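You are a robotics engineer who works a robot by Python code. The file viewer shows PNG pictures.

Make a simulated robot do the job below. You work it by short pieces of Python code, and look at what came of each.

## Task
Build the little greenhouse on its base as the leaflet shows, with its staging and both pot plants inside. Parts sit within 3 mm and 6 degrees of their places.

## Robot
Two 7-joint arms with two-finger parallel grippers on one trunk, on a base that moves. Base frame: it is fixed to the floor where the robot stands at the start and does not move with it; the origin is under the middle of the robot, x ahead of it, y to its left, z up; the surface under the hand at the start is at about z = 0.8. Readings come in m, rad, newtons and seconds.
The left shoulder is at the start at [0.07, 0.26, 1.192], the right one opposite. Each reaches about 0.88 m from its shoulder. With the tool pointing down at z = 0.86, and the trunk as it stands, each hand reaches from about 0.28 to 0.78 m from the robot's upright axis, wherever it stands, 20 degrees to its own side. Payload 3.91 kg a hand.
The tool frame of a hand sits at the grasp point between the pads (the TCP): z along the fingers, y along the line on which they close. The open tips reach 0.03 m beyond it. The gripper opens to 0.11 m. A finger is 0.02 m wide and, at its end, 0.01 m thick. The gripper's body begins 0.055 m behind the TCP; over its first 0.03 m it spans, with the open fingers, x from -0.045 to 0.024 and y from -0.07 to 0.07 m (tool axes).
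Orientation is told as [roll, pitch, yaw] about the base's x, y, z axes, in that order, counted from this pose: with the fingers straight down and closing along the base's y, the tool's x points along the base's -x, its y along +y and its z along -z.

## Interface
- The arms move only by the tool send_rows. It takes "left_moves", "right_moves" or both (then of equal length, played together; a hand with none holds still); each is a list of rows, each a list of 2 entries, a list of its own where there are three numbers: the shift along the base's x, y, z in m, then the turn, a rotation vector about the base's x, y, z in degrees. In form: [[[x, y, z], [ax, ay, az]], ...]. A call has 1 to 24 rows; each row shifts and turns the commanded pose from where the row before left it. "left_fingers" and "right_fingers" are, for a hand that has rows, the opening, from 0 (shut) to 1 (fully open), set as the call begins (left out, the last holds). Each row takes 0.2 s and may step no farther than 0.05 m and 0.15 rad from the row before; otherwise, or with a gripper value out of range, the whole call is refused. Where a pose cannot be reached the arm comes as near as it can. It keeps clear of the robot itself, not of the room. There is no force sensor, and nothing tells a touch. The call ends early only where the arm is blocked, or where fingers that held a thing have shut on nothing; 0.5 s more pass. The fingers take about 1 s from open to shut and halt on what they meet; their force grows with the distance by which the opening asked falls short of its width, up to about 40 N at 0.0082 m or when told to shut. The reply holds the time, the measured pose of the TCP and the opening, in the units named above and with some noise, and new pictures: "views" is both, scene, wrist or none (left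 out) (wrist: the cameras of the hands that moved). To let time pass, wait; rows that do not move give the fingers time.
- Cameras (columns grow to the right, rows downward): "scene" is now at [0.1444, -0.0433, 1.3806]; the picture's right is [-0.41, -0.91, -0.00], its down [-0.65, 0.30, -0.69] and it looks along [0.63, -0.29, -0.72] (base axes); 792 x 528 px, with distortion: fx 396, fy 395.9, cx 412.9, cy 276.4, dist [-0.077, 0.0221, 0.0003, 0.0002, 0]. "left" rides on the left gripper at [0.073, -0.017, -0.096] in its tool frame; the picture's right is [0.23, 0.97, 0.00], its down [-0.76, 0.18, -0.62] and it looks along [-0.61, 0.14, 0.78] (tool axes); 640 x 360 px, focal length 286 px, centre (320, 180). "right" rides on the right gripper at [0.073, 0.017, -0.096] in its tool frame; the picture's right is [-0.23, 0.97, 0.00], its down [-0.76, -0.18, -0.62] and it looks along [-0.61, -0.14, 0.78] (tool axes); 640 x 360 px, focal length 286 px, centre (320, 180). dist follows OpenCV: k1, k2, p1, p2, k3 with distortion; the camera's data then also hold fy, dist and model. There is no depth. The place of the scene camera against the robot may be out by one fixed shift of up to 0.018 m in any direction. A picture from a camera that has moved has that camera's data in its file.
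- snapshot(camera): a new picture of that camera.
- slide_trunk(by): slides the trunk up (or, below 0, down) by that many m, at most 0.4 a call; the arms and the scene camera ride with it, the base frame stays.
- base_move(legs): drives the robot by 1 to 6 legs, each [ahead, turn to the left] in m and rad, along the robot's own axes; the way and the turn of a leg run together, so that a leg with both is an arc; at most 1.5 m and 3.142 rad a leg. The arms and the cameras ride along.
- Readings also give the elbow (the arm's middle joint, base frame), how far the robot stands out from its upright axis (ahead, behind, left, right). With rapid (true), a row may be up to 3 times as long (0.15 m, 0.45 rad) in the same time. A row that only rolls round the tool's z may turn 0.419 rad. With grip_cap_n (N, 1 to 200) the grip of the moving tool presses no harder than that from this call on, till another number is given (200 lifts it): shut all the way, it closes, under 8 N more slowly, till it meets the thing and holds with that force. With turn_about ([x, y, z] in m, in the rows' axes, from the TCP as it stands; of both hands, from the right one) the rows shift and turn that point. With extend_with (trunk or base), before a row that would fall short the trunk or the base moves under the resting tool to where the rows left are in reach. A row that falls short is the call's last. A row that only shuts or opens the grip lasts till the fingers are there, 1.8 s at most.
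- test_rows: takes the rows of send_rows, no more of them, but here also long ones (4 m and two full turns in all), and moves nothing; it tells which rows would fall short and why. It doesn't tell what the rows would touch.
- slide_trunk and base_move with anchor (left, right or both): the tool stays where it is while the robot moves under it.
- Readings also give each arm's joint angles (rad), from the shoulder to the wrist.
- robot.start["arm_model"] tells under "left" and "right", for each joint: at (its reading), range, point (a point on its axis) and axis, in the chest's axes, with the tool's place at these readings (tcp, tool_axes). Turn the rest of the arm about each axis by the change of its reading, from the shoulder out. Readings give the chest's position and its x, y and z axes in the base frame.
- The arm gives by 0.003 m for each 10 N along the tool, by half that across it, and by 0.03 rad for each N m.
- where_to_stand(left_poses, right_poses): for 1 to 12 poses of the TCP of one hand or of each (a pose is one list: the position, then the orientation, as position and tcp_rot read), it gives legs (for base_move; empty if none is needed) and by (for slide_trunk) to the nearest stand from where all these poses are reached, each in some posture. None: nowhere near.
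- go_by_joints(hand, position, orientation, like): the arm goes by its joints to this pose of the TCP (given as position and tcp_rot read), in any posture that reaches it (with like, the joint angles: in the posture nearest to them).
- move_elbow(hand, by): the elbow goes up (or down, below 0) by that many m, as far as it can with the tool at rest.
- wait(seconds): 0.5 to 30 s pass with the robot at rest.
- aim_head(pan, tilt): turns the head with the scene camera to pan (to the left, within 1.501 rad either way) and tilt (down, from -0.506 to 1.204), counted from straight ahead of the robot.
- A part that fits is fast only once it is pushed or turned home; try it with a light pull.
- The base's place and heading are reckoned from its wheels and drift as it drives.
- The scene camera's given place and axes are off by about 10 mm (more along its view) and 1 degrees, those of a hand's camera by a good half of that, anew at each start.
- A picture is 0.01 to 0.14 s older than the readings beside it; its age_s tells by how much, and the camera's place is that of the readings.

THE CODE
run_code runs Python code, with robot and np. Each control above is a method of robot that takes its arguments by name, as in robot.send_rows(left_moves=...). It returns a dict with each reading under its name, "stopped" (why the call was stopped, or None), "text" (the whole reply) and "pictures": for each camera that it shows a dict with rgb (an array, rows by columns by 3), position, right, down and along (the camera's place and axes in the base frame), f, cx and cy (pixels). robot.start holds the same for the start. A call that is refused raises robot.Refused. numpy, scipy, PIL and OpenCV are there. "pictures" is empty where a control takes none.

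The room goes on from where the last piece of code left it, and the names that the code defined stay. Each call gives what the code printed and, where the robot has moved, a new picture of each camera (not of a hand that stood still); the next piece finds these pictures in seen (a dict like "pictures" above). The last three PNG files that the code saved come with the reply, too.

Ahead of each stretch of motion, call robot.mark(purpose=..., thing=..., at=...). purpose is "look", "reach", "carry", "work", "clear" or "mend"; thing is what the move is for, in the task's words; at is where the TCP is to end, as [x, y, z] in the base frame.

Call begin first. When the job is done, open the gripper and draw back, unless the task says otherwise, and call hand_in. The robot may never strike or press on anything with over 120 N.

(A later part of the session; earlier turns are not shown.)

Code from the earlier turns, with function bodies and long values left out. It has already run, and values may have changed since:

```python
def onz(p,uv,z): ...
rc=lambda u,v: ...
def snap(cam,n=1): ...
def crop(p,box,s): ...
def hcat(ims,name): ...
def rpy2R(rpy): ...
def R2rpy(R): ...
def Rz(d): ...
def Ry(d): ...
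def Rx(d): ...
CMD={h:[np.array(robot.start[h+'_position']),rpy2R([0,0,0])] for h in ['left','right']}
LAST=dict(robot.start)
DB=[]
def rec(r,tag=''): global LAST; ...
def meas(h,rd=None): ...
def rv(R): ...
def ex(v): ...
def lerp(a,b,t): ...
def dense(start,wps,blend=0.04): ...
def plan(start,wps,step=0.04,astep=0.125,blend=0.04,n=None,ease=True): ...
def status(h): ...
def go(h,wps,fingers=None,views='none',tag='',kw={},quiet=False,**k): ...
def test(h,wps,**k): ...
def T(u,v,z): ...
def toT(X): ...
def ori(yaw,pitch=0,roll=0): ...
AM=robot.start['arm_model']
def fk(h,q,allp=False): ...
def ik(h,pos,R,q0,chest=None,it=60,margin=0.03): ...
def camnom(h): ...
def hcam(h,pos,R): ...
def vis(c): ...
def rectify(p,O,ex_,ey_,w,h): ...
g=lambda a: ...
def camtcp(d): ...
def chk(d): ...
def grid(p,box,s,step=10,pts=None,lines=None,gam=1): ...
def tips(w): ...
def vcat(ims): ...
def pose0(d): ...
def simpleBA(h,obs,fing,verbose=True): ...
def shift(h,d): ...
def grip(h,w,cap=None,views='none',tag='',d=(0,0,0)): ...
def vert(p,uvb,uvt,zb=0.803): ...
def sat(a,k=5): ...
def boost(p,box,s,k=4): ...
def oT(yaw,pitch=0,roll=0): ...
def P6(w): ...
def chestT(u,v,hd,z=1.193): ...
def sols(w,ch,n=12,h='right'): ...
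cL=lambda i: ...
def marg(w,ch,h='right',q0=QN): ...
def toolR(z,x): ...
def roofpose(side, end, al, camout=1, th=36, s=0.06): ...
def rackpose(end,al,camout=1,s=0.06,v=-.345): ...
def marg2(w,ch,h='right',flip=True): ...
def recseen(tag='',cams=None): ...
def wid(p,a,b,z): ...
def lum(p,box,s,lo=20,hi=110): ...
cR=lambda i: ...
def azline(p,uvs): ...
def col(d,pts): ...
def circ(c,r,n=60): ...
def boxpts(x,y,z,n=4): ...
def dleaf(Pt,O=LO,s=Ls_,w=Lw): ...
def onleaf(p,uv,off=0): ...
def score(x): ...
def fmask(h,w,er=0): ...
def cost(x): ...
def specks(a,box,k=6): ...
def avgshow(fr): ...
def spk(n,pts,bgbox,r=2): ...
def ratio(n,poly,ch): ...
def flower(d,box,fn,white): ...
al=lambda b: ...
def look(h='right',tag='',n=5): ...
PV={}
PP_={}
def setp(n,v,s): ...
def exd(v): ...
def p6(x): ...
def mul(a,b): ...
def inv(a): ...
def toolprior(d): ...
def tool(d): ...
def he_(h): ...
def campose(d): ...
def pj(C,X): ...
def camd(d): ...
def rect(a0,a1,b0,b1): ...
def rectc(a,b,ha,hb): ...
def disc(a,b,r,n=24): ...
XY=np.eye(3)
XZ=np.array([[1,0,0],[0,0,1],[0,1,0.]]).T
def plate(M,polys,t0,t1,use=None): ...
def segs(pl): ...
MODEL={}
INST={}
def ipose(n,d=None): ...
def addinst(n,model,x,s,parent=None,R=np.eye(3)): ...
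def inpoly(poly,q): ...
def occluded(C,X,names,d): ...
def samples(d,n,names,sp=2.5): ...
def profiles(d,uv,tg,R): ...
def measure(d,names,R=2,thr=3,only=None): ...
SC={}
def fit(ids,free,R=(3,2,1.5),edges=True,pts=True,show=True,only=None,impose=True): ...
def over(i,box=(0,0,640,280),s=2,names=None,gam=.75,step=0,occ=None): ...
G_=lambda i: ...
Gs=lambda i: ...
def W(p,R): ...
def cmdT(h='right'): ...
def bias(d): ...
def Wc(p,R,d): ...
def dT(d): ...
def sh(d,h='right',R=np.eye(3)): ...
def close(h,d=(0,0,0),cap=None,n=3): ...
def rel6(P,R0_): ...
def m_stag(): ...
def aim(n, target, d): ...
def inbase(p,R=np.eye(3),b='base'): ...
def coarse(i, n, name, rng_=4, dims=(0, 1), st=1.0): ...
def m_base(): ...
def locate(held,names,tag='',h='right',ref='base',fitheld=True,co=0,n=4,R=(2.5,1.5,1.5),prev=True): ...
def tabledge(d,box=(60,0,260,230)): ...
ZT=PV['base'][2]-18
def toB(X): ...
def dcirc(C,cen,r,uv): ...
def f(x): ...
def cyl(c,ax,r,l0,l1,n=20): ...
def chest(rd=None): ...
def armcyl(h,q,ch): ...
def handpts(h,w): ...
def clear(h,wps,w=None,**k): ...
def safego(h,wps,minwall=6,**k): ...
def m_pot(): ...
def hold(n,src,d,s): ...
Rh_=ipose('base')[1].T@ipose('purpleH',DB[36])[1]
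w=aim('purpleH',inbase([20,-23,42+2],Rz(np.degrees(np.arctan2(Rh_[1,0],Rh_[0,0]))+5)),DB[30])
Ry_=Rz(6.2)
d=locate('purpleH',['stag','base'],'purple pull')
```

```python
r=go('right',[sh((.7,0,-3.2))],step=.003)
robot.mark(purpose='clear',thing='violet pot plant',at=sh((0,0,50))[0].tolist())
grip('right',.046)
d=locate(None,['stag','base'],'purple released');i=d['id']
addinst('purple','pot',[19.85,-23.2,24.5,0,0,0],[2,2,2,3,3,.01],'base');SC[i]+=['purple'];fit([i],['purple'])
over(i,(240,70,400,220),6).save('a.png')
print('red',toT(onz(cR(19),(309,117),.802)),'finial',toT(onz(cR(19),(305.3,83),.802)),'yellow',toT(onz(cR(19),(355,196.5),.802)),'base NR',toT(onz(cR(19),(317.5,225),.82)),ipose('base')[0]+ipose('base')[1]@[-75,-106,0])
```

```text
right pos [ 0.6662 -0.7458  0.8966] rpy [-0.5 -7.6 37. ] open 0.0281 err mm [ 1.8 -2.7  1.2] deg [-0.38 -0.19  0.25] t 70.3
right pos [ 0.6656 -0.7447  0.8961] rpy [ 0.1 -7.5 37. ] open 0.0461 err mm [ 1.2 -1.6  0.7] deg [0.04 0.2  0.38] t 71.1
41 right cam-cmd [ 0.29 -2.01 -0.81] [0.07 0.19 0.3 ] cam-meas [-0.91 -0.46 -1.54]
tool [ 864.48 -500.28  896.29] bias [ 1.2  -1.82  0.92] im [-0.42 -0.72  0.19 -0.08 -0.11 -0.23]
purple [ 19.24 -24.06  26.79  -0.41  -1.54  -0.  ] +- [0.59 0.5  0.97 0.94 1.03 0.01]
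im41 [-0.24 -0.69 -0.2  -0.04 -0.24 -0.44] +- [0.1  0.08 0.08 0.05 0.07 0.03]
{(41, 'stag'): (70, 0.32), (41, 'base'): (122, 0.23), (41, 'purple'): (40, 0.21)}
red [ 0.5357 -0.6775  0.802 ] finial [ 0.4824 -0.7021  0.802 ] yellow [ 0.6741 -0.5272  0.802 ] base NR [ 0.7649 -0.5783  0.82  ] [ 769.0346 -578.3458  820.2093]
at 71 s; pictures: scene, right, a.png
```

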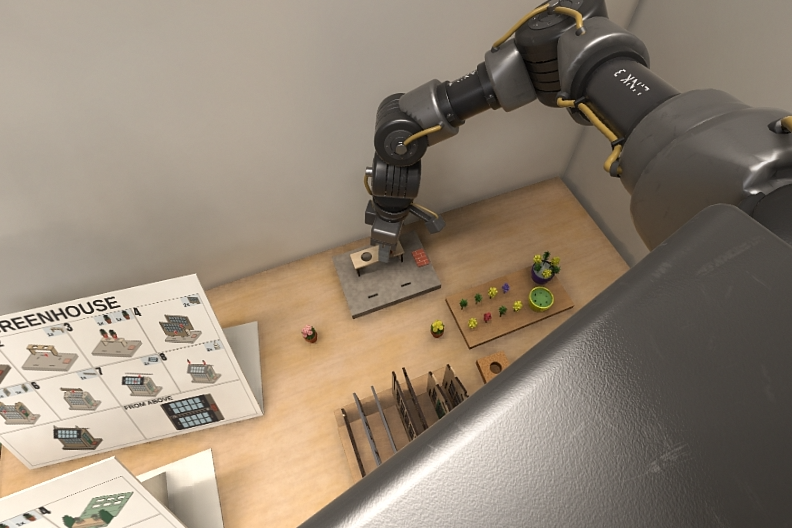

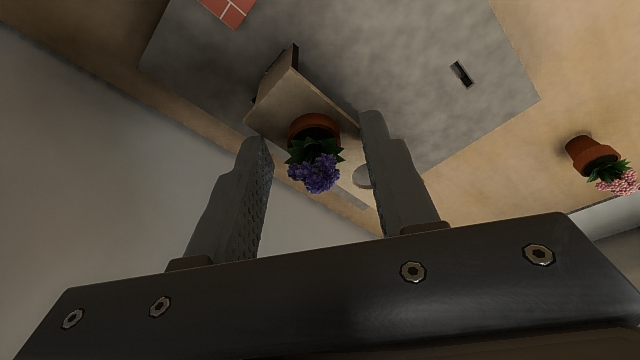

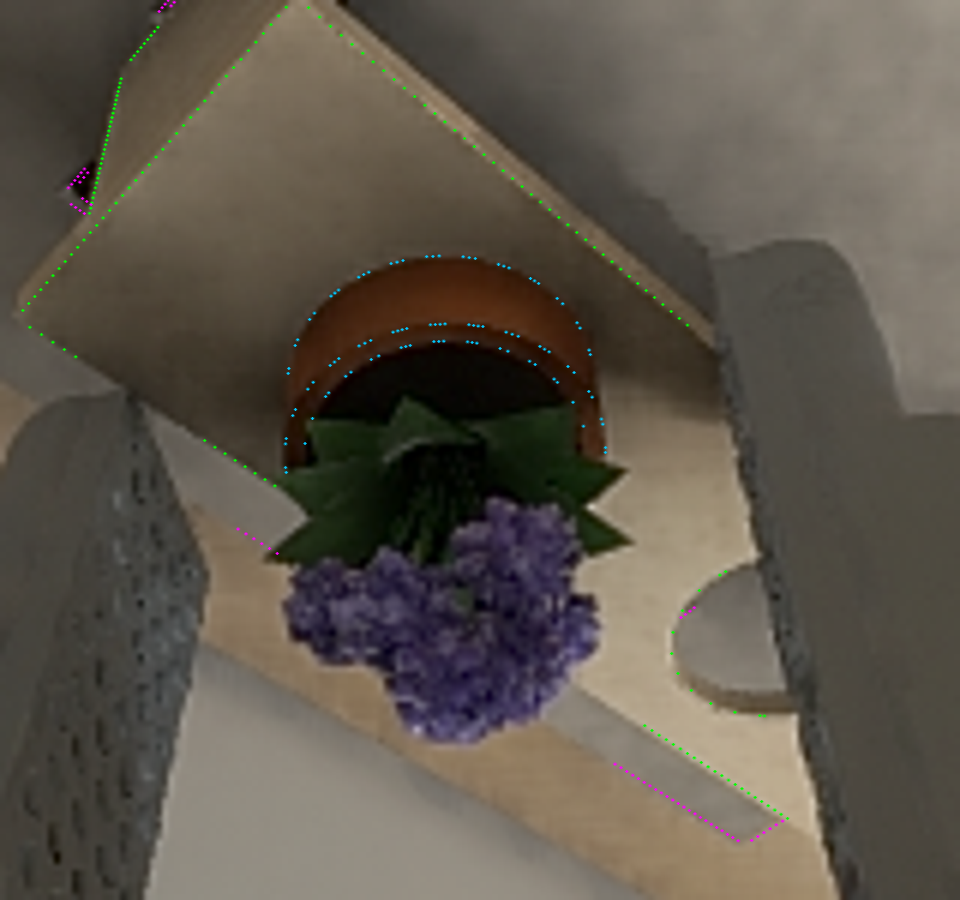

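```python
def m_stag():
    hw,hl,hb,r,t,H,tb=PV['gstag'];bs=PV['gbase'][5];lw,ls,th=PV['gleg']
    leg=np.array([[-lw,-t],[-lw,-H],[-ls,-H],[-ls,-H-tb],[ls,-H-tb],[ls,-H],[lw,-H],[lw,-t]])
    return [plate(XY,[rectc(0,0,hw,hl),disc(0,hb,r),disc(0,-hb,r)],-t,0)]+[plate(XZ,[leg],j*bs-th,j*bs+th) for j in(-1,1)]
MODEL['stag']=m_stag
setp('gstag',[18,53,23,11.5,4,42,6],[.05,.1,.05,.1,.5,.2,.5])
for i in (37,41):PV['im%d'%i][3:]=0
PV['gbase'][9]=-107
fit([22,26,27,28,29,31,37,41],['heright','base','stag0','stagH','stag','gbase','gstag','purple'],R=(3,2,1.5))
Rr=ori(100);gr=np.array([540,-677,ZT+21.5+29.5])
robot.mark(purpose='reach',thing='red pot plant',at=W(gr,Rr)[0].tolist())
wp=[sh((0,0,60)),W(gr+[60,10,140],ori(90)),W(gr+[0,0,110],Rr)]
clear('right',wp+[W(gr,Rr)]);test('right',wp+[W(gr,Rr)])
```

```text
heright [-2.8   2.53  1.11 -0.33  0.31  0.29] +- [0.18 0.23 0.18 0.07 0.07 0.08]
base [ 847.   -474.35  820.44   -0.04   -0.03   -1.65] +- [0.38 0.39 0.42 0.05 0.05 0.09]
stag0 [ 694.44 -361.64  849.89    0.01   -0.01  -13.  ] +- [0.4  0.42 0.45 0.05 0.05 0.1 ]
stagH [ 2.05  0.08 18.04 -0.9  -0.3   0.12] +- [0.1  0.07 0.18 0.13 0.09 0.08]
stag [20.04 -0.02 41.99 -0.   -0.03 -0.07] +- [0.1  0.13 0.14 0.08 0.09 0.06]
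gbase [  47.99   36.01    2.12   10.22   19.96   47.99    8.28    2.34   75.03 -105.01   89.83   17.68    1.02    0.78] +- [0.04 0.04 0.04 0.05 0.07 0.04 0.08 0.07 0.04 0.16 0.09 0.07 0.07 0.04]
gstag [17.98 52.94 23.03 11.45  3.49 41.9   5.95] +- [0.02 0.06 0.03 0.02 0.08 0.14 0.26]
purple [ 19.67 -23.66  26.3   -0.18  -1.43  -0.  ] +- [0.59 0.51 0.94 0.94 1.03 0.01]
im22 [ 0.3   0.11  0.01  0.02 -0.   -0.05] +- [0.63 0.66 0.56 0.1  0.1  0.09]
im26 [-0.36  0.09  0.23  0.04  0.09 -0.03] +- [0.44 0.49 0.49 0.09 0.09 0.07]
im27 [-0.18  0.27  0.32 -0.02  0.04 -0.01] +- [0.4  0.42 0.41 0.08 0.08 0.06]
im28 [ 0.35  0.35 -0.81  0.03  0.07  0.03] +- [0.42 0.43 0.46 0.09 0.09 0.07]
im29 [ 0.86  0.27 -0.2  -0.03  0.    0.16] +- [0.4  0.41 0.4  0.09 0.09 0.06]
im31 [ 0.08 -0.19  1.01 -0.01  0.04  0.05] +- [0.4  0.41 0.4  0.08 0.09 0.07]
im37 [ 0.63  0.17 -0.15  0.01  0.11 -0.04] +- [0.4  0.41 0.4  0.07 0.08 0.06]
im41 [ 0.34 -0.23 -0.68  0.17 -0.09 -0.1 ] +- [0.39 0.4  0.4  0.07 0.08 0.06]
{(22, 'base'): (44, 0.22), (22, 'stag0'): (68, 0.12), (26, 'base'): (163, 0.15), (26, 'stag0'): (94, 0.13), (27, 'base'): (210, 0.07), (27, 'stag0'): (240, 0.22), (28, 'base'): (211, 0.08), (28, 'stagH'): (167, 0.2), (29, 'base'): (115, 0.14), (29, 'stagH'): (171, 0.19), (31, 'base'): (141, 0.15), (31, 'stagH'): (156, 0.17), (37, 'stag'): (120, 0.13), (37, 'base'): (99, 0.11), (37, 'purpleH'): (38, 0.27), (41, 'stag'): (107, 0.13), (41, 'base'): (126, 0.1), (41, 'purple'): (40, 0.18)}
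clear: wall 41 (end 219) leaflet 272 rightwall 44 table 21 ikerr 27.6 q [ 1.08  1.08 -2.45  2.28 -0.4  -0.9   0.76]
15 right hand would fall short: row 9, 10, 11 (row 9: joint 3, 4 at its end (1 is at the shoulder); short by 0.005 m and 0.0 rad; another posture of the arm reaches the last pose; with extend_with the robot looks for a place from which the rows are in reach)
at 71 s; pictures: scene
```

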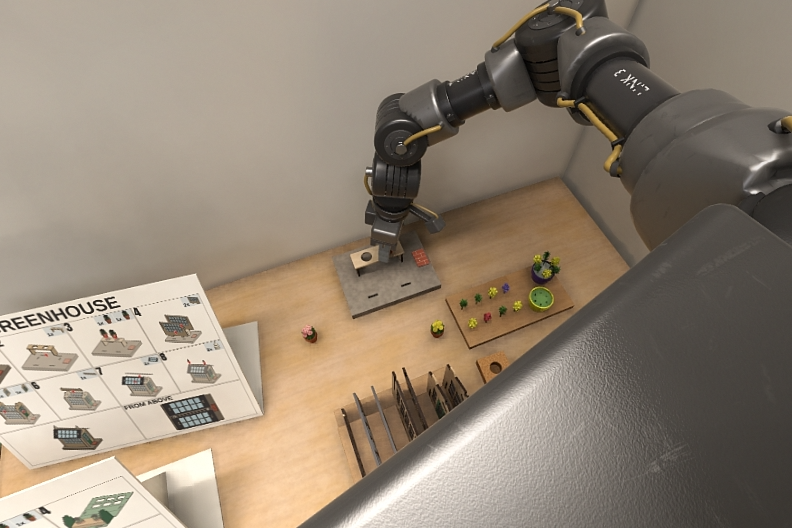

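```python
def sim(h,wps,ch=None,q=None,start=None,w=.046,**k):
    rows,P=plan(start or CMD[h],wps,**k);q=np.array(LAST[h+'_joint angles'] if q is None else q);ch=ch or chest();H=handpts(h,w);o=[];rg=np.array(AM[h]['range'])
    for p_,R in P:
        q,e=ik(h,p_,R,q,ch,margin=.01);Pt=toT(np.vstack([H@R.T+p_]+armcyl(h,q,ch)))
        o.append([112-toB(Pt*1000)[:,0].max(),Pt[:,1].min()*1000+1010,np.minimum(q-rg[:,0],rg[:,1]-q).min(),-e*1000])
    return np.min(o,0).round(2),q.round(2)
for dz in [0,.055]:
  ch=chest();ch=(ch[0]+[0,0,dz],ch[1])
  for yaw,pit in [(100,0),(90,-20),(45,-20),(180,20),(225,20),(135,20),(200,15)]:
    Rr=ori(yaw,pit);gr=np.array([540,-677,ZT+25])-29.5*Rr[:,2]
    print(dz,yaw,pit,*sim('right',[sh((0,0,60)),W(gr+[80,30,80],Rr),W(gr+[0,0,60],Rr),W(gr,Rr)],ch))
  for n,p,z0 in [('side1',(530,-415),940),('side2',(530,-440),940),('gab1',(530,-468),970),('gab2',(530,-495),970),('ridge',(530,-315),848)]:
    for pit in [0,20]:
        Rr=ori(180,pit);g_=np.array([*p,z0-30])-30*Rr[:,2]
        print(dz,n,pit,*sim('right',[sh((0,0,100)),W(g_+[100,0,50],Rr),W(g_+[0,0,35],Rr),W(g_,Rr)],ch))
```

```text
0 100 0 [40.53 45.86  0.05 -0.11] [ 0.91  1.15 -2.17  2.29 -0.56 -0.91  0.76]
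0 90 -20 [ 40.53 198.29   0.01  -0.08] [ 1.07  0.49 -2.47  2.28 -1.36 -0.87  2.25]
0 45 -20 [ 40.53 145.47   0.16  -0.03] [ 1.08  0.81 -2.22  2.19 -1.16 -0.59  2.4 ]
0 180 20 [40.53 77.25  0.2  -0.02] [ 1.2   1.   -2.36  2.13 -0.78 -0.37 -0.41]
0 225 20 [ 40.53 163.92   0.09  -0.02] [ 1.21  0.71 -2.46  2.19 -0.97 -0.57 -0.72]
0 135 20 [40.53 18.05  0.25 -0.02] [ 1.09  1.24 -2.3   2.12 -0.49 -0.3  -0.01]
0 200 15 [ 40.53 103.35   0.16  -0.03] [ 1.18  0.93 -2.38  2.2  -0.83 -0.57 -0.6 ]
0 side1 0 [ 40.53 212.84   0.03  -0.05] [ 1.34 -0.12 -2.23  2.42 -1.31 -0.62  1.19]
0 side1 20 [ 40.53 206.01   0.22  -0.02] [ 1.35  0.22 -2.11  2.26 -1.02 -0.25  0.57]
0 side2 0 [ 40.53 211.83   0.01  -3.09] [ 1.53 -0.29 -2.55  2.46 -0.86 -0.73  1.15]
0 side2 20 [ 40.53 201.08   0.17  -0.02] [ 1.34  0.29 -2.12  2.3  -1.03 -0.28  0.54]
0 gab1 0 [ 40.53 208.85   0.01 -30.71] [ 1.6  -0.22 -2.56  2.5  -0.79 -0.65  1.05]
0 gab1 20 [ 40.53 192.82   0.04  -0.03] [ 1.39  0.37 -2.1   2.43 -1.07 -0.27  0.59]
0 gab2 0 [ 40.53 204.12   0.01 -41.74] [ 1.55 -0.08 -2.56  2.5  -0.82 -0.66  0.93]
0 gab2 20 [ 40.53 183.38   0.01  -0.19] [ 1.49  0.38 -2.29  2.46 -0.9  -0.32  0.52]
0 ridge 0 [ 40.53 215.05   0.17  -0.01] [ 1.2  -0.23 -2.26  1.9  -1.1  -0.53  0.78]
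0 ridge 20 [ 40.53 213.71   0.36  -0.01] [ 1.21 -0.04 -2.2   1.77 -0.88 -0.15  0.41]
0.055 100 0 [40.53 57.12  0.22 -0.19] [ 0.85  1.05 -2.26  2.11 -0.33 -0.85  0.63]
0.055 90 -20 [ 40.53 205.62   0.11  -0.06] [ 0.96  0.55 -2.4   2.06 -1.19 -0.9   1.94]
0.055 45 -20 [ 40.53 149.91   0.25  -0.04] [ 0.97  0.77 -2.22  1.99 -1.03 -0.59  2.24]
0.055 180 20 [ 40.53 103.16   0.09  -0.04] [ 1.12  0.88 -2.46  1.95 -0.59 -0.33 -0.46]
0.055 225 20 [ 40.53 181.75   0.01  -0.13] [ 1.14  0.63 -2.54  2.01 -0.79 -0.54 -0.83]
0.055 135 20 [40.53 37.19  0.21 -0.04] [ 0.99  1.11 -2.35  1.95 -0.32 -0.26 -0.04]
0.055 200 15 [ 40.53 128.09   0.04  -0.04] [ 1.12  0.81 -2.5   2.02 -0.61 -0.53 -0.68]
0.055 side1 0 [ 40.53 220.2    0.18  -0.05] [ 1.24 -0.06 -2.31  2.25 -1.2  -0.7   0.96]
0.055 side1 20 [ 40.53 213.3    0.35  -0.04] [ 1.26  0.21 -2.21  2.1  -0.91 -0.29  0.42]
0.055 side2 0 [ 40.53 218.89   0.13  -0.08] [ 1.22 -0.01 -2.34  2.3  -1.21 -0.76  0.96]
0.055 side2 20 [ 40.53 208.94   0.31  -0.04] [ 1.26  0.28 -2.22  2.15 -0.91 -0.32  0.38]
0.055 gab1 0 [ 40.53 215.49   0.01  -0.88] [ 1.39 -0.14 -2.55  2.44 -0.98 -0.82  1.06]
0.055 gab1 20 [ 40.53 200.55   0.19  -0.04] [ 1.3   0.36 -2.2   2.28 -0.96 -0.34  0.42]
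0.055 gab2 0 [ 40.53 210.57   0.01 -10.5 ] [ 1.34 -0.04 -2.56  2.48 -1.05 -0.89  1.04]
0.055 gab2 20 [ 40.53 192.02   0.16  -0.04] [ 1.3   0.44 -2.22  2.31 -0.96 -0.37  0.36]
0.055 ridge 0 [ 40.53 224.44   0.18  -0.04] [ 1.1  -0.22 -2.35  1.73 -0.97 -0.55  0.61]
0.055 ridge 20 [ 40.53 221.37   0.27  -0.04] [ 1.13 -0.08 -2.3   1.6  -0.78 -0.13  0.3 ]
at 71 s; pictures: none, as the robot has not moved
```

```python
Rr=ori(80,-15);gr=np.array([540,-677,ZT+24])-29.5*Rr[:,2]
robot.mark(purpose='reach',thing='red pot plant',at=W(gr,Rr)[0].tolist())
wp=[sh((0,0,58)),W(gr+[70,40,75],Rr),W(gr+[0,0,45],Rr)]
r=safego('right',wp,blend=[.02,.05])
d=look(tag='red pre');i=d['id'];addinst('red0','pot',[540,-677,ZT,0,0,0],[8,8,.5,.01,.01,.01]);SC[i]=['red0']
coarse(i,'red0','red0',12,(0,1),.75);fit([i],['red0'],impose=False);print(tool(d)[0],bias(d)[0])
over(i,(240,50,400,190),7).save('a.png')
```

```text
clear: wall 41 (end 138) leaflet 272 rightwall 187 table 62 ikerr 0.0 q [ 1.15  0.65 -2.38  2.45 -1.37 -0.86  2.33]
12 every row is in reach
right pos [ 0.3037 -0.8055  0.9001] rpy [-0.3 14.9 61.8] open 0.0461 err mm [-1.4 -0.4  0.4] deg [-0.04 -0.29  0.1 ] t 73.9
q [1.148, 0.642, -2.398, 2.45, -1.367, -0.876, 2.342] chest z 1.3629
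42 right cam-cmd [-1.82 -2.54 -1.98] [ 0.01 -0.16  0.09] cam-meas [-0.38 -2.1  -2.41]
red0 [ 539.53 -675.9   802.16    0.      0.      0.  ] +- [0.21 0.19 0.5  0.01 0.01 0.01]
{(42, 'red0'): (9, 0.16)}
[ 540.0923 -670.3464  900.1   ] [-1.2335 -0.8655  0.4296]
at 74 s; pictures: scene, right, a.png
```

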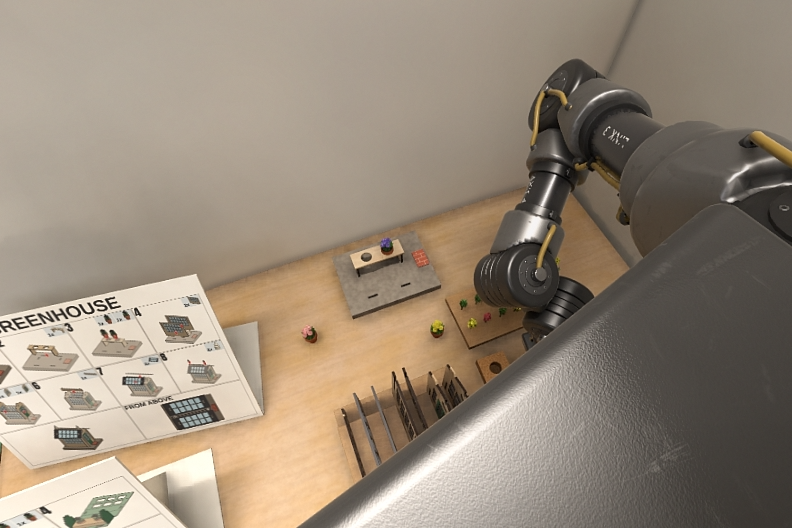

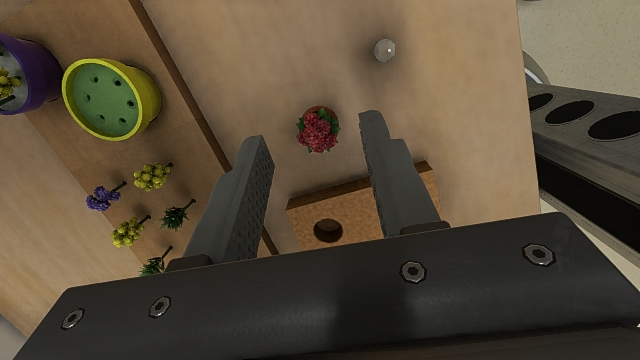

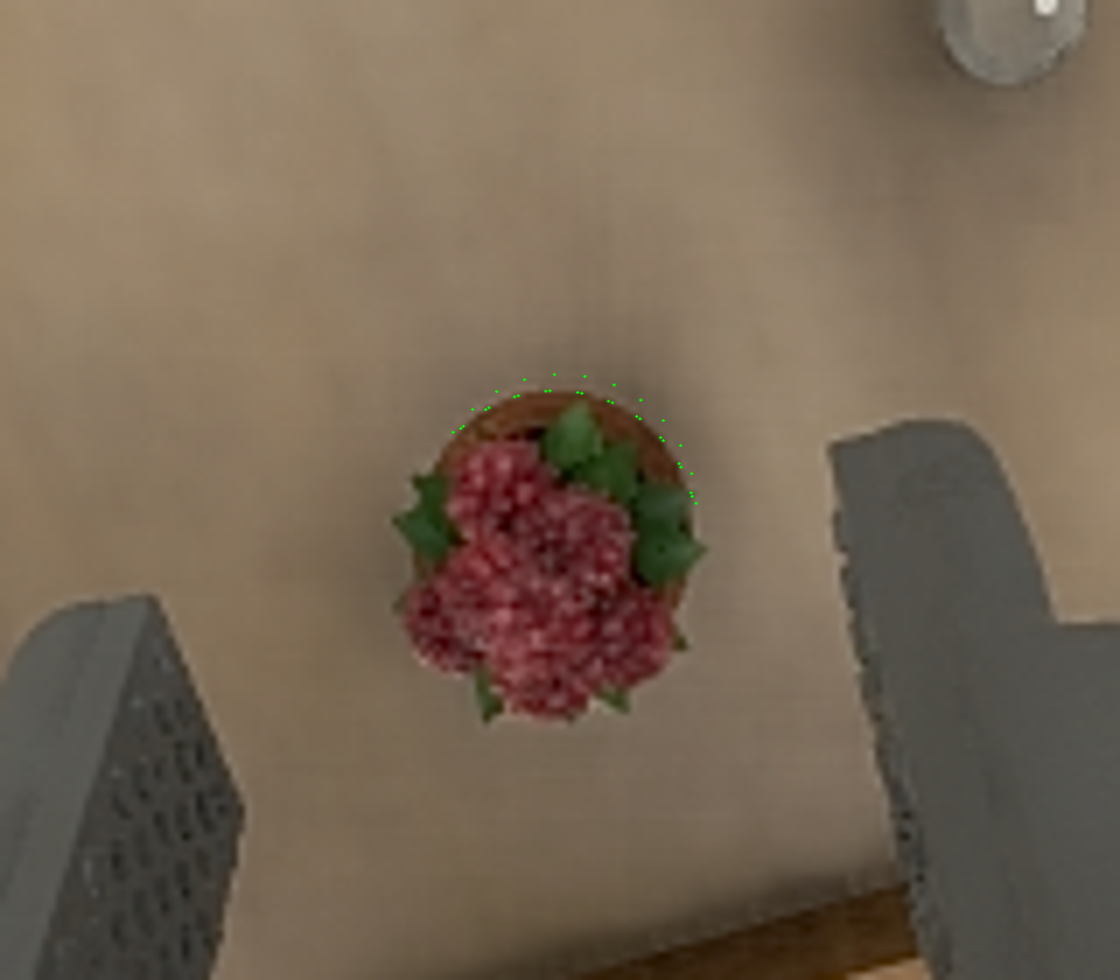

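```python
PV['red0'][1]=-674.5;PP_['red0']=(PV['red0'].copy(),np.array([1.5,1.5,.5,.01,.01,.01]))
print('finial',onz(camd(DB[42]),(384.5,51),ZT+12.6))
gr=np.array([539.5,-674.5,ZT+34])-(29.5-10.5)*Rr[:,2]
r=safego('right',[Wc(gr,Rr,DB[42])],step=.02,fingers=.04)
d=look(tag='red at');i=d['id'];SC[i]=['red0'];coarse(i,'red0','im%d'%i,2,(0,1),.5);fit([i],[])
c_=mul(inv(tool(d)),mul(ipose('red0'),(np.array([0,0,34.]),np.eye(3))))[0];print(c_)
assert abs(c_[0])<3.5 and abs(c_[1])<2.5
close('right',cap=12)
if LAST['right_opening']>.0295:close('right')
d=look(tag='red grip');hold('redH','red0',DB[i],[1.5,1.5,1,3,3,.01]);SC[i+1]=['redH'];fit([i+1],['redH'],impose=False)
hcat([over(i,(260,90,380,210),5.5),over(i+1,(260,90,380,210),5.5)],'a.png')
```

```text
finial [ 486.2832 -700.4488  814.7755]
clear: wall 137 (end 157) leaflet 388 rightwall 176 table 20 ikerr 0.0 q [ 1.05  0.7  -2.32  2.27 -1.23 -0.88  2.07]
2 every row is in reach
right pos [ 0.3074 -0.8051  0.8538] rpy [ 0.3 15.  61.9] open 0.0408 err mm [ 1.8 -0.6 -0.3] deg [0.11 0.02 0.1 ] t 75.2
q [1.059, 0.702, -2.342, 2.271, -1.204, -0.88, 2.047] chest z 1.3627
43 right cam-cmd [ 1.26 -1.9  -0.97] [0.21 0.05 0.2 ] cam-meas [-0.53 -1.29 -0.67]
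im43 [-1.47  0.03 -0.32 -0.01  0.01 -0.  ] +- [0.17 0.18 0.95 0.12 0.12 0.12]
{(43, 'red0'): (20, 0.17)}
[ 1.3748  1.367  18.3042]
right pos [ 0.3057 -0.8048  0.8539] rpy [ 0.4 15.  61.8] open 0.028 err mm [ 0.1 -0.3 -0.2] deg [0.21 0.09 0.01] t 76.6
44 right cam-cmd [ 0.69 -2.01 -0.67] [0.25 0.08 0.21] cam-meas [ 0.59 -1.7  -0.47]
redH [-7.85  0.17 50.95 -0.19  0.13 -0.  ] +- [0.54 0.58 0.94 1.44 0.87 0.01]
{(44, 'redH'): (19, 0.09)}
at 77 s; pictures: scene, right, a.png
```

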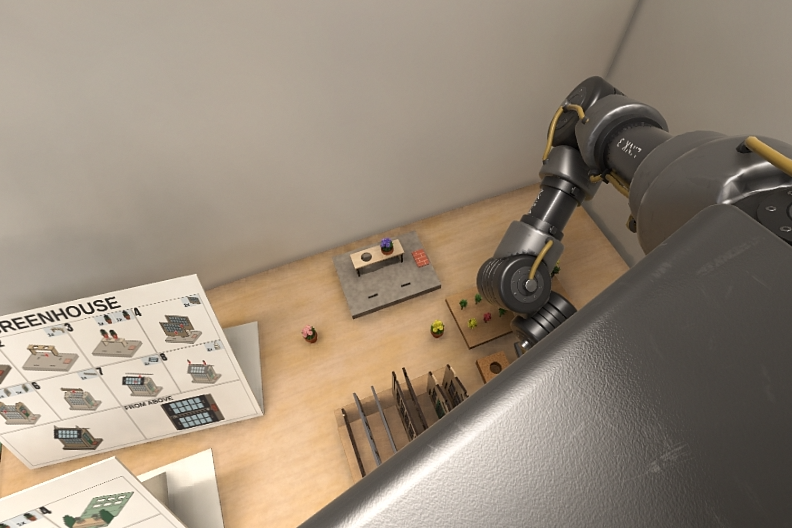

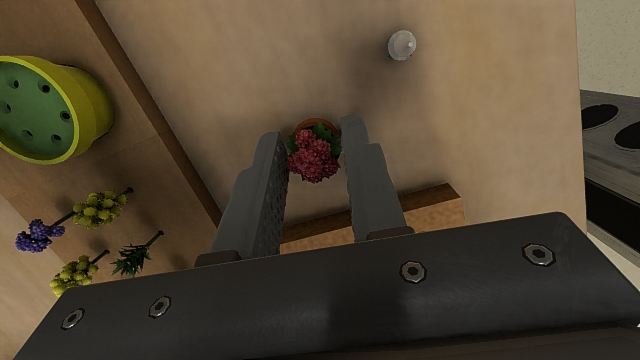

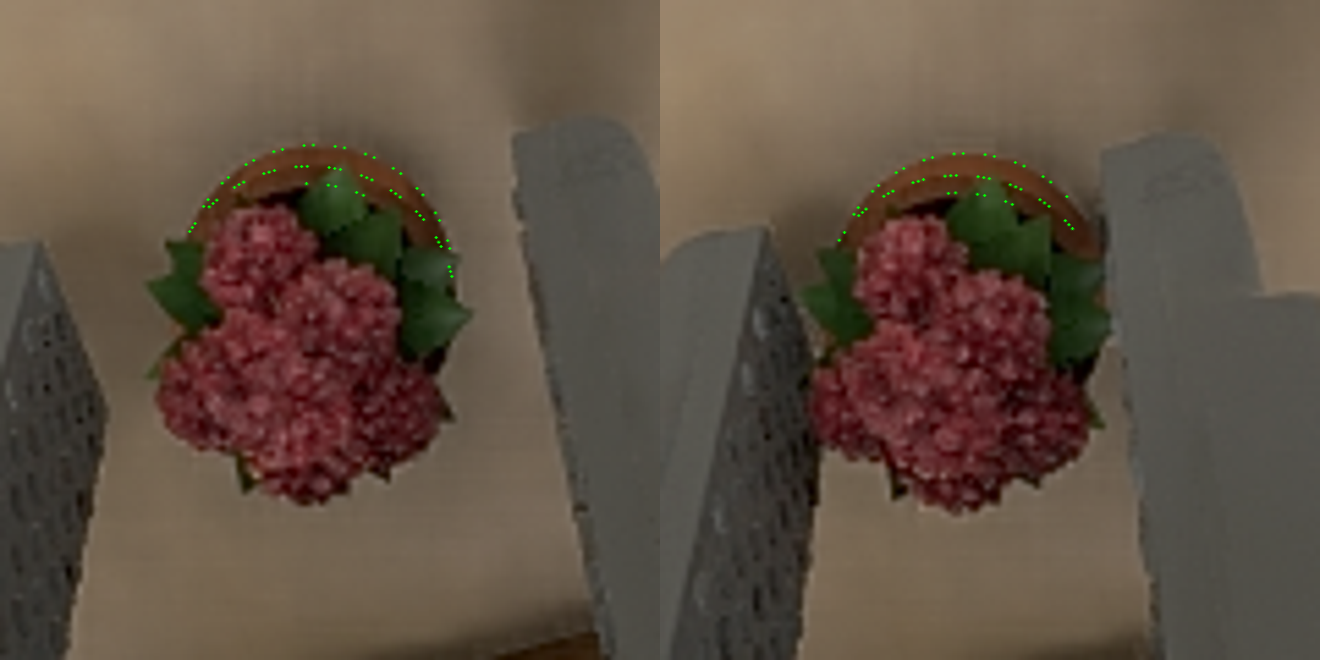

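```python
Rh_=ipose('base')[1].T@ipose('redH',DB[44])[1];Ry_=Rz(np.degrees(np.arctan2(Rh_[1,0],Rh_[0,0]))+3)
w=aim('redH',inbase([20,23,42+3],Ry_),DB[37])
robot.mark(purpose='carry',thing='red pot plant',at=(w[0]-[0,0,.02]).tolist())
r=safego('right',[sh((12,4,50)),sh((95,45,90)),(w[0]+dT([-50,0,30]),w[1]),(w[0]+dT([0,0,22]),w[1]),w],blend=[.025,.04,.04,.02],step=.035)
d=locate('redH',['stag','base','purple'],'red pre-place',co=3)
over(d['id'],(100,0,560,270),3).save('a.png')
```

```text
clear: wall 32 (end 32) leaflet 164 rightwall 178 table 20 ikerr 0.1 q [ 1.45  0.19 -2.13  1.27 -1.24  0.03  1.47]
13 every row is in reach
right pos [ 0.6851 -0.6904  0.9156] rpy [ 0.2 15.  65.1] open 0.028 err mm [-0.2  2.  -0.7] deg [-0.07  0.05  0.12] t 80.1
q [1.473, 0.175, -2.175, 1.286, -1.208, 0.054, 1.492] chest z 1.3626
45 right cam-cmd [-0.2   0.81 -0.7 ] [-0.05  0.01  0.11] cam-meas [ 0.03 -1.18 -0.04]
tool [ 867.48 -442.48  916.93] bias [0.18 1.21 0.67] im [ 1.02 -0.6   1.33 -0.06 -0.07 -0.09]
held [-7.65  0.45 50.98 -0.53  0.43 -0.  ] in base [18.53 26.65 45.28 -0.39  0.37  4.66]
at 80 s; pictures: scene, right, a.png
```

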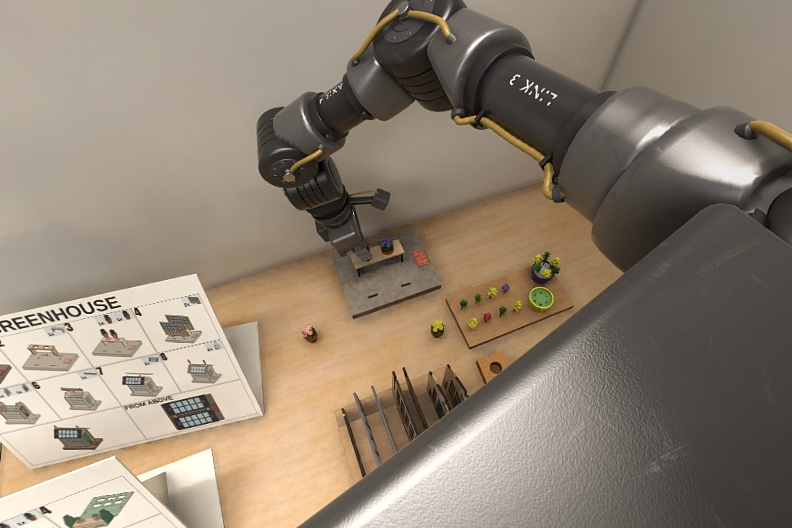

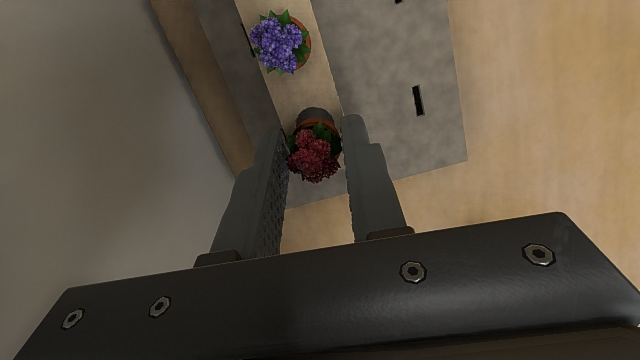

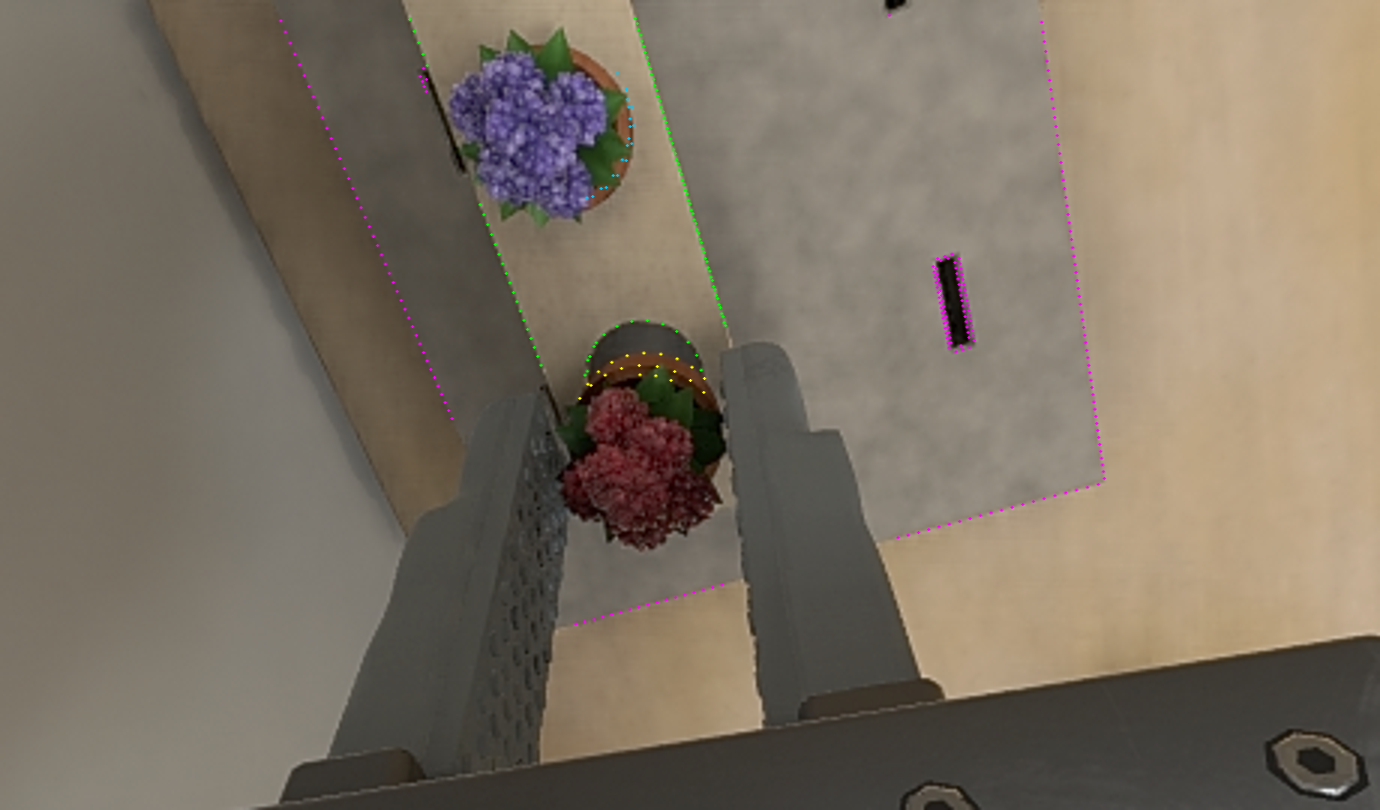

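```python
d=DB[45];Ry_=Rz(4.66)
r=go('right',[aim('redH',inbase([20,23,42],Ry_),d),aim('redH',inbase([20,23,24],Ry_),d)],step=.008,blend=.002)
d=locate('redH',['stag','base','purple'],'red in',co=2)
P_=mul(inv(ipose('base')),ipose('redH',d))[0]
assert np.abs(P_-[20,23,24.8]).max()<2
robot.mark(purpose='clear',thing='red pot plant',at=sh((0,0,50))[0].tolist())
grip('right',.044)
d=locate(None,['stag','base'],'red released');i=d['id']
addinst('red','pot',[20,23,24.5,0,0,0],[2,2,.7,3,3,.01],'base');setp('purple',[20,-23,24.5,0,0,0],[2,2,1.5,3,3,.01]);SC[i]+=['red','purple'];fit([41,45,i],['red','purple'])
over(i,(220,0,400,200),5).save('a.png')
```

```text
right pos [ 0.6844 -0.6954  0.8969] rpy [ 0.1 14.6 65.1] open 0.028 err mm [-0.7  1.2  1.9] deg [0.02 0.22 0.1 ] t 81.3
46 right cam-cmd [-0.72 -0.5   2.13] [0.13 0.1  0.11] cam-meas [-0.06 -1.69  0.26]
tool [ 868.37 -447.9   898.  ] bias [ 0.01 -0.14  2.98] im [ 1.01 -1.05  1.1  -0.14 -0.12 -0.04]
held [-7.39  0.63 50.94 -1.2   1.47 -0.  ] in base [19.57 21.41 26.41 -0.92  0.93  4.53]
right pos [ 0.6853 -0.6974  0.896 ] rpy [ 0.1 14.6 65.1] open 0.0443 err mm [ 0.2 -0.8  1. ] deg [0.02 0.22 0.1 ] t 82.0
47 right cam-cmd [ 0.5  -1.16 -0.6 ] [-0.01  0.19  0.13] cam-meas [ 0.27 -0.34 -1.58]
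tool [ 869.3  -448.31  895.59] bias [ 0.94 -0.54  0.56] im [ 0.46  0.16 -0.41 -0.05 -0.17 -0.03]
red [20.11 21.65 24.61 -1.22 -0.27  0.  ] +- [0.56 0.47 0.69 1.19 1.39 0.01]
purple [ 19.85 -22.52  24.21   0.01  -0.09   0.  ] +- [0.39 0.4  0.39 0.89 0.9  0.01]
im41 [ 0.33 -0.22 -0.68  0.17 -0.1  -0.1 ] +- [0.07 0.05 0.07 0.04 0.05 0.03]
im45 [ 1.02 -0.66  1.36 -0.04 -0.07 -0.1 ] +- [0.09 0.14 0.16 0.08 0.06 0.05]
im47 [ 0.48  0.21 -0.41 -0.08 -0.16 -0.03] +- [0.06 0.15 0.13 0.08 0.05 0.04]
{(41, 'stag'): (106, 0.13), (41, 'base'): (126, 0.1), (41, 'purple'): (40, 0.28), (45, 'stag'): (70, 0.13), (45, 'base'): (91, 0.12), (45, 'purple'): (2, 0.67), (45, 'redH'): (22, 0.31), (47, 'stag'): (87, 0.18), (47, 'base'): (97, 0.13), (47, 'red'): (21, 0.17), (47, 'purple'): (3, 0.17)}
at 82 s; pictures: scene, right, a.png
```

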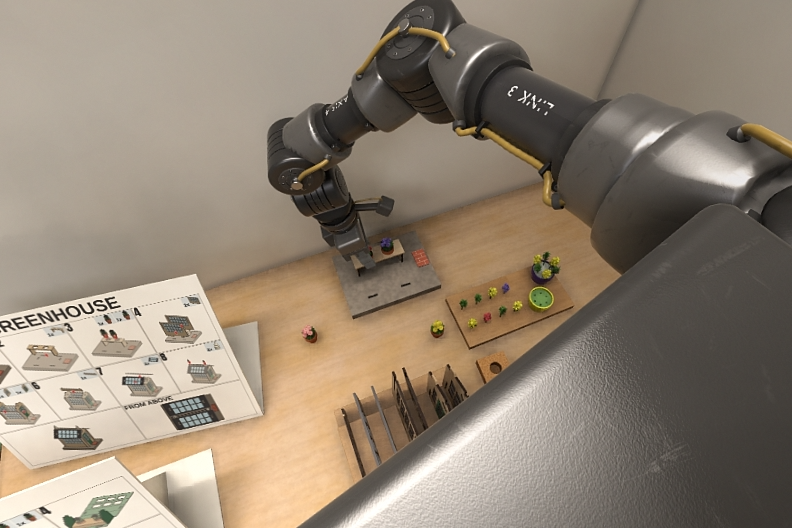

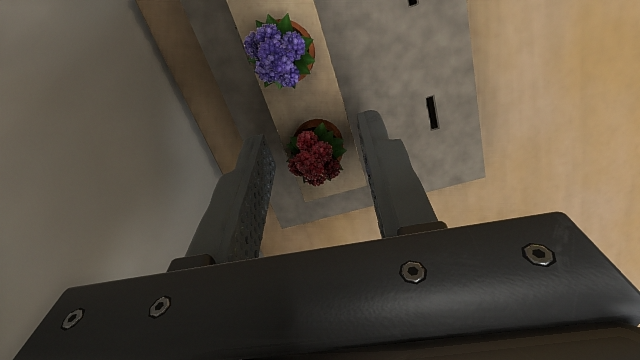

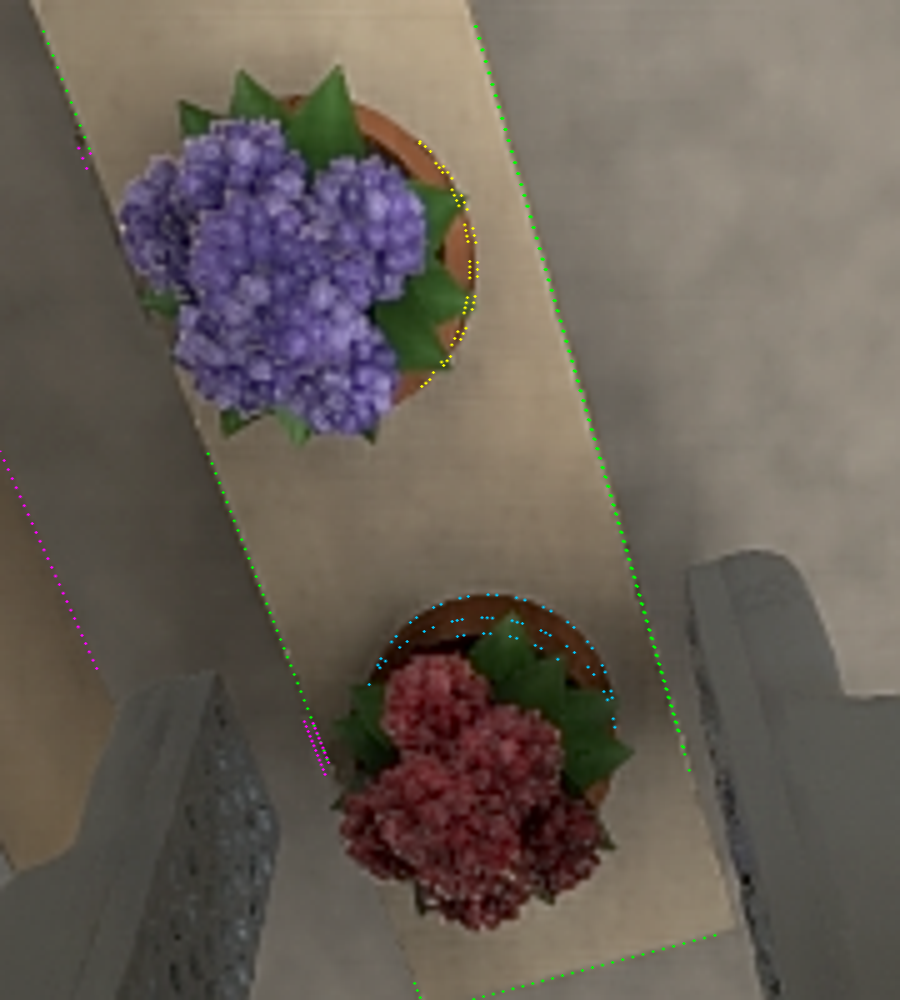

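```python
def trunk(by,**k):
    b0={h:meas(h)[0]-CMD[h][0] for h in CMD};z0=LAST['chest position'][2]
    r=rec(robot.slide_trunk(by=by,**k));dz=LAST['chest position'][2]-z0
    for h in CMD:
        if k.get('anchor') not in(h,'both'):CMD[h][0]=CMD[h][0]+[0,0,dz]
    print('trunk',dz,r['stopped']);status('right')
trunk(.055)
robot.mark(purpose='reach',thing='side wall',at=T(.53,-.415,.94).tolist())
r=safego('right',[sh((-40,10,40)),W([640,-345,1060],ori(205,5))],blend=.04,fingers=.016)
d=look(tag='rack1');grid(d,(0,0,640,270),2.2,20,gam=.7).save('a.png')
```

```text
trunk 0.05449999999999999 None
right pos [ 0.685  -0.6968  0.9493] rpy [ 0.1 14.6 65.1] open 0.0443 err mm [-0.1 -0.2 -0.2] deg [-0.04  0.24  0.1 ] t 83.3
clear: wall 32 (end 108) leaflet 149 rightwall 374 table 116 ikerr 0.1 q [ 1.65  0.03 -2.07  2.14 -1.08 -0.1   0.26]
20 every row is in reach
right pos [ 0.5016 -0.5301  1.0613] rpy [   0.1   -5.4 -173.4] open 0.017 err mm [ 1.4 -2.5  1.3] deg [-0.16  0.37 -0.22] t 87.7
q [1.655, 0.038, -2.063, 2.135, -1.086, -0.091, 0.251] chest z 1.418
48 right cam-cmd [-0.06 -2.35 -0.2 ] [-0.11  0.4  -0.22] cam-meas [-1.43  0.12 -1.5 ]
at 88 s; pictures: scene, right, left, a.png
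```

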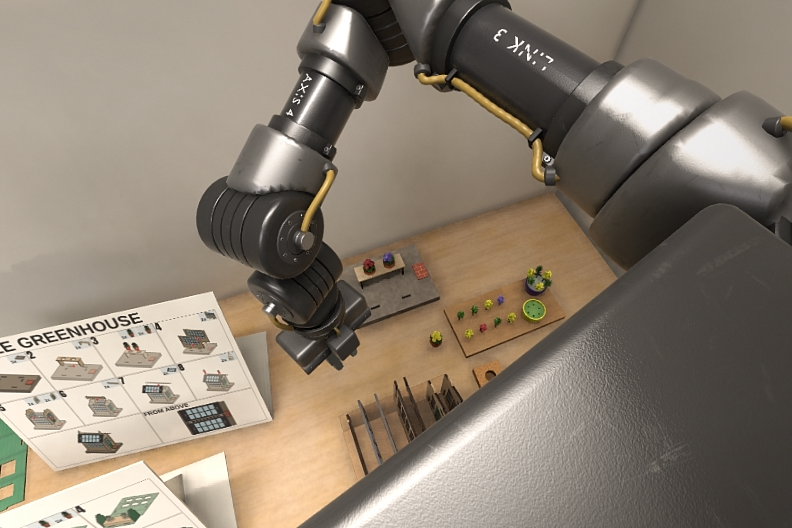

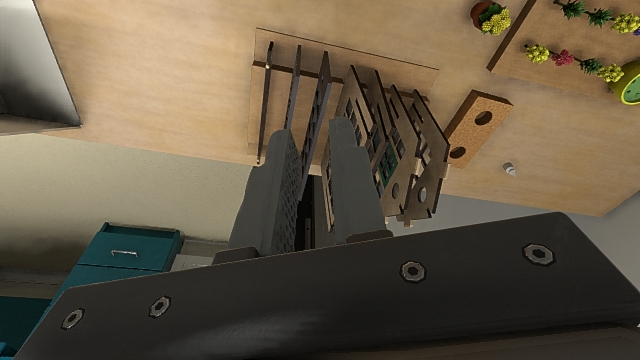

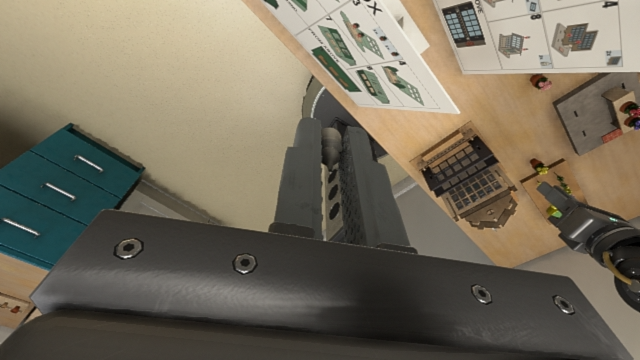

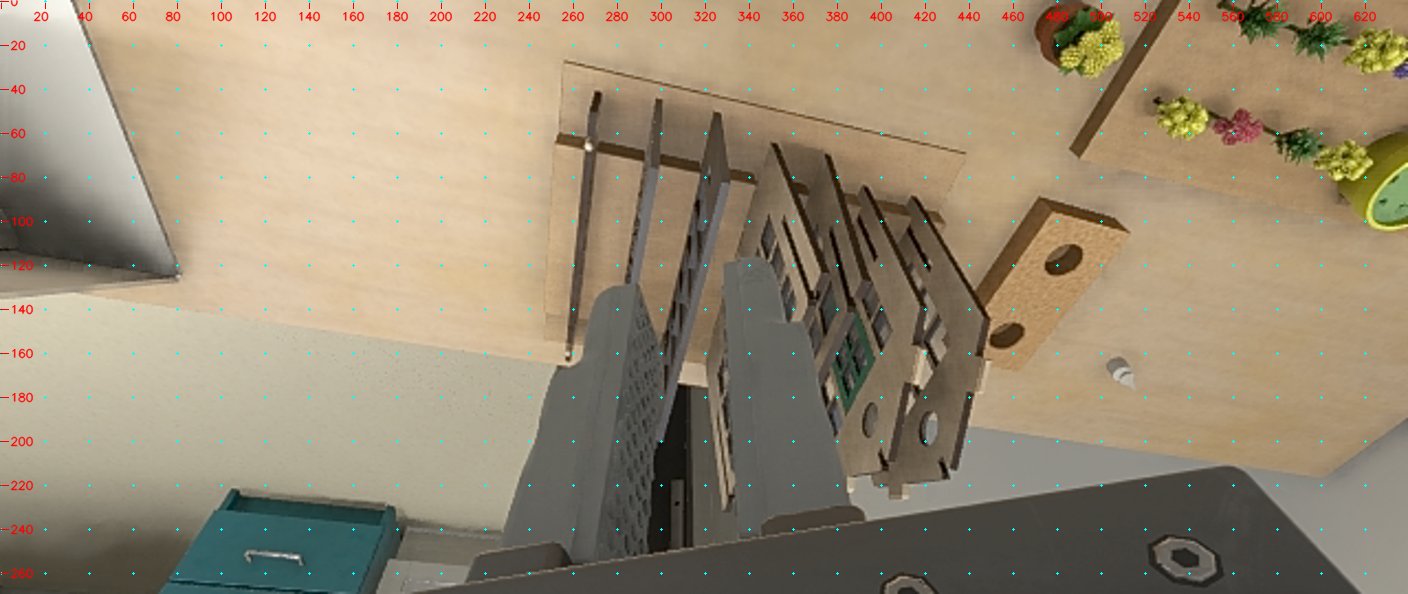

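```python
grid(DB[48],(315,55,465,240),7.5,10,gam=.7).save('a.png')
grid(DB[20],(415,20,535,145),10,10,gam=.6).save('b.png')
c=camd(DB[48])
for n,uv in [('rack FL',(256,27.5)),('rack FR',(438.5,69.5)),('rack NL',(246.5,153.5)),('ridge',(271,41.5)),('roof1',(298.7,44.7)),('roof2',(325.3,51)),('gab1',(392.5,84.5)),('gab2',(415.5,88.7))]:print(n,onz(c,uv,ZT+2),toB(onz(c,uv,ZT+2)))
for n,uv in [('side1',(351.5,64.5)),('side2',(375.5,69.5))]:print(n,toB(onz(c,uv,ZT+2)),toB(onz(c,uv,ZT+12)))
grid(DB[48],(240,20,345,210),6,10,gam=.7).save('c.png')
```

```text
rack FL [ 617.4488 -290.6188  804.1755] [-234.7465  177.068   -16.0445]
rack FR [ 612.2728 -512.1759  804.1755] [-233.5495  -44.5462  -16.1896]
rack NL [ 438.6391 -284.9328  804.1755] [-413.6458  177.6099  -15.9648]
ridge [ 606.0099 -307.924   804.1755] [-245.6832  159.4411  -16.0512]
roof1 [ 608.5239 -339.2295  804.1755] [-242.27    128.2209  -16.073 ]
roof2 [ 607.4654 -370.6351  804.1755] [-242.425    96.7978  -16.0935]
gab1 [ 583.4029 -463.2688  804.1755] [-263.8138    3.5104  -16.1448]
gab2 [ 583.5729 -494.7082  804.1755] [-262.7399  -27.911   -16.1658]
side1 [-250.8267   62.195   -16.1123] [-247.2998   64.4208   -6.1124]
side2 [-250.3139   31.6075  -16.1325] [-246.8018   34.7199   -6.132 ]
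at 88 s; pictures: a.png, b.png, c.png
```

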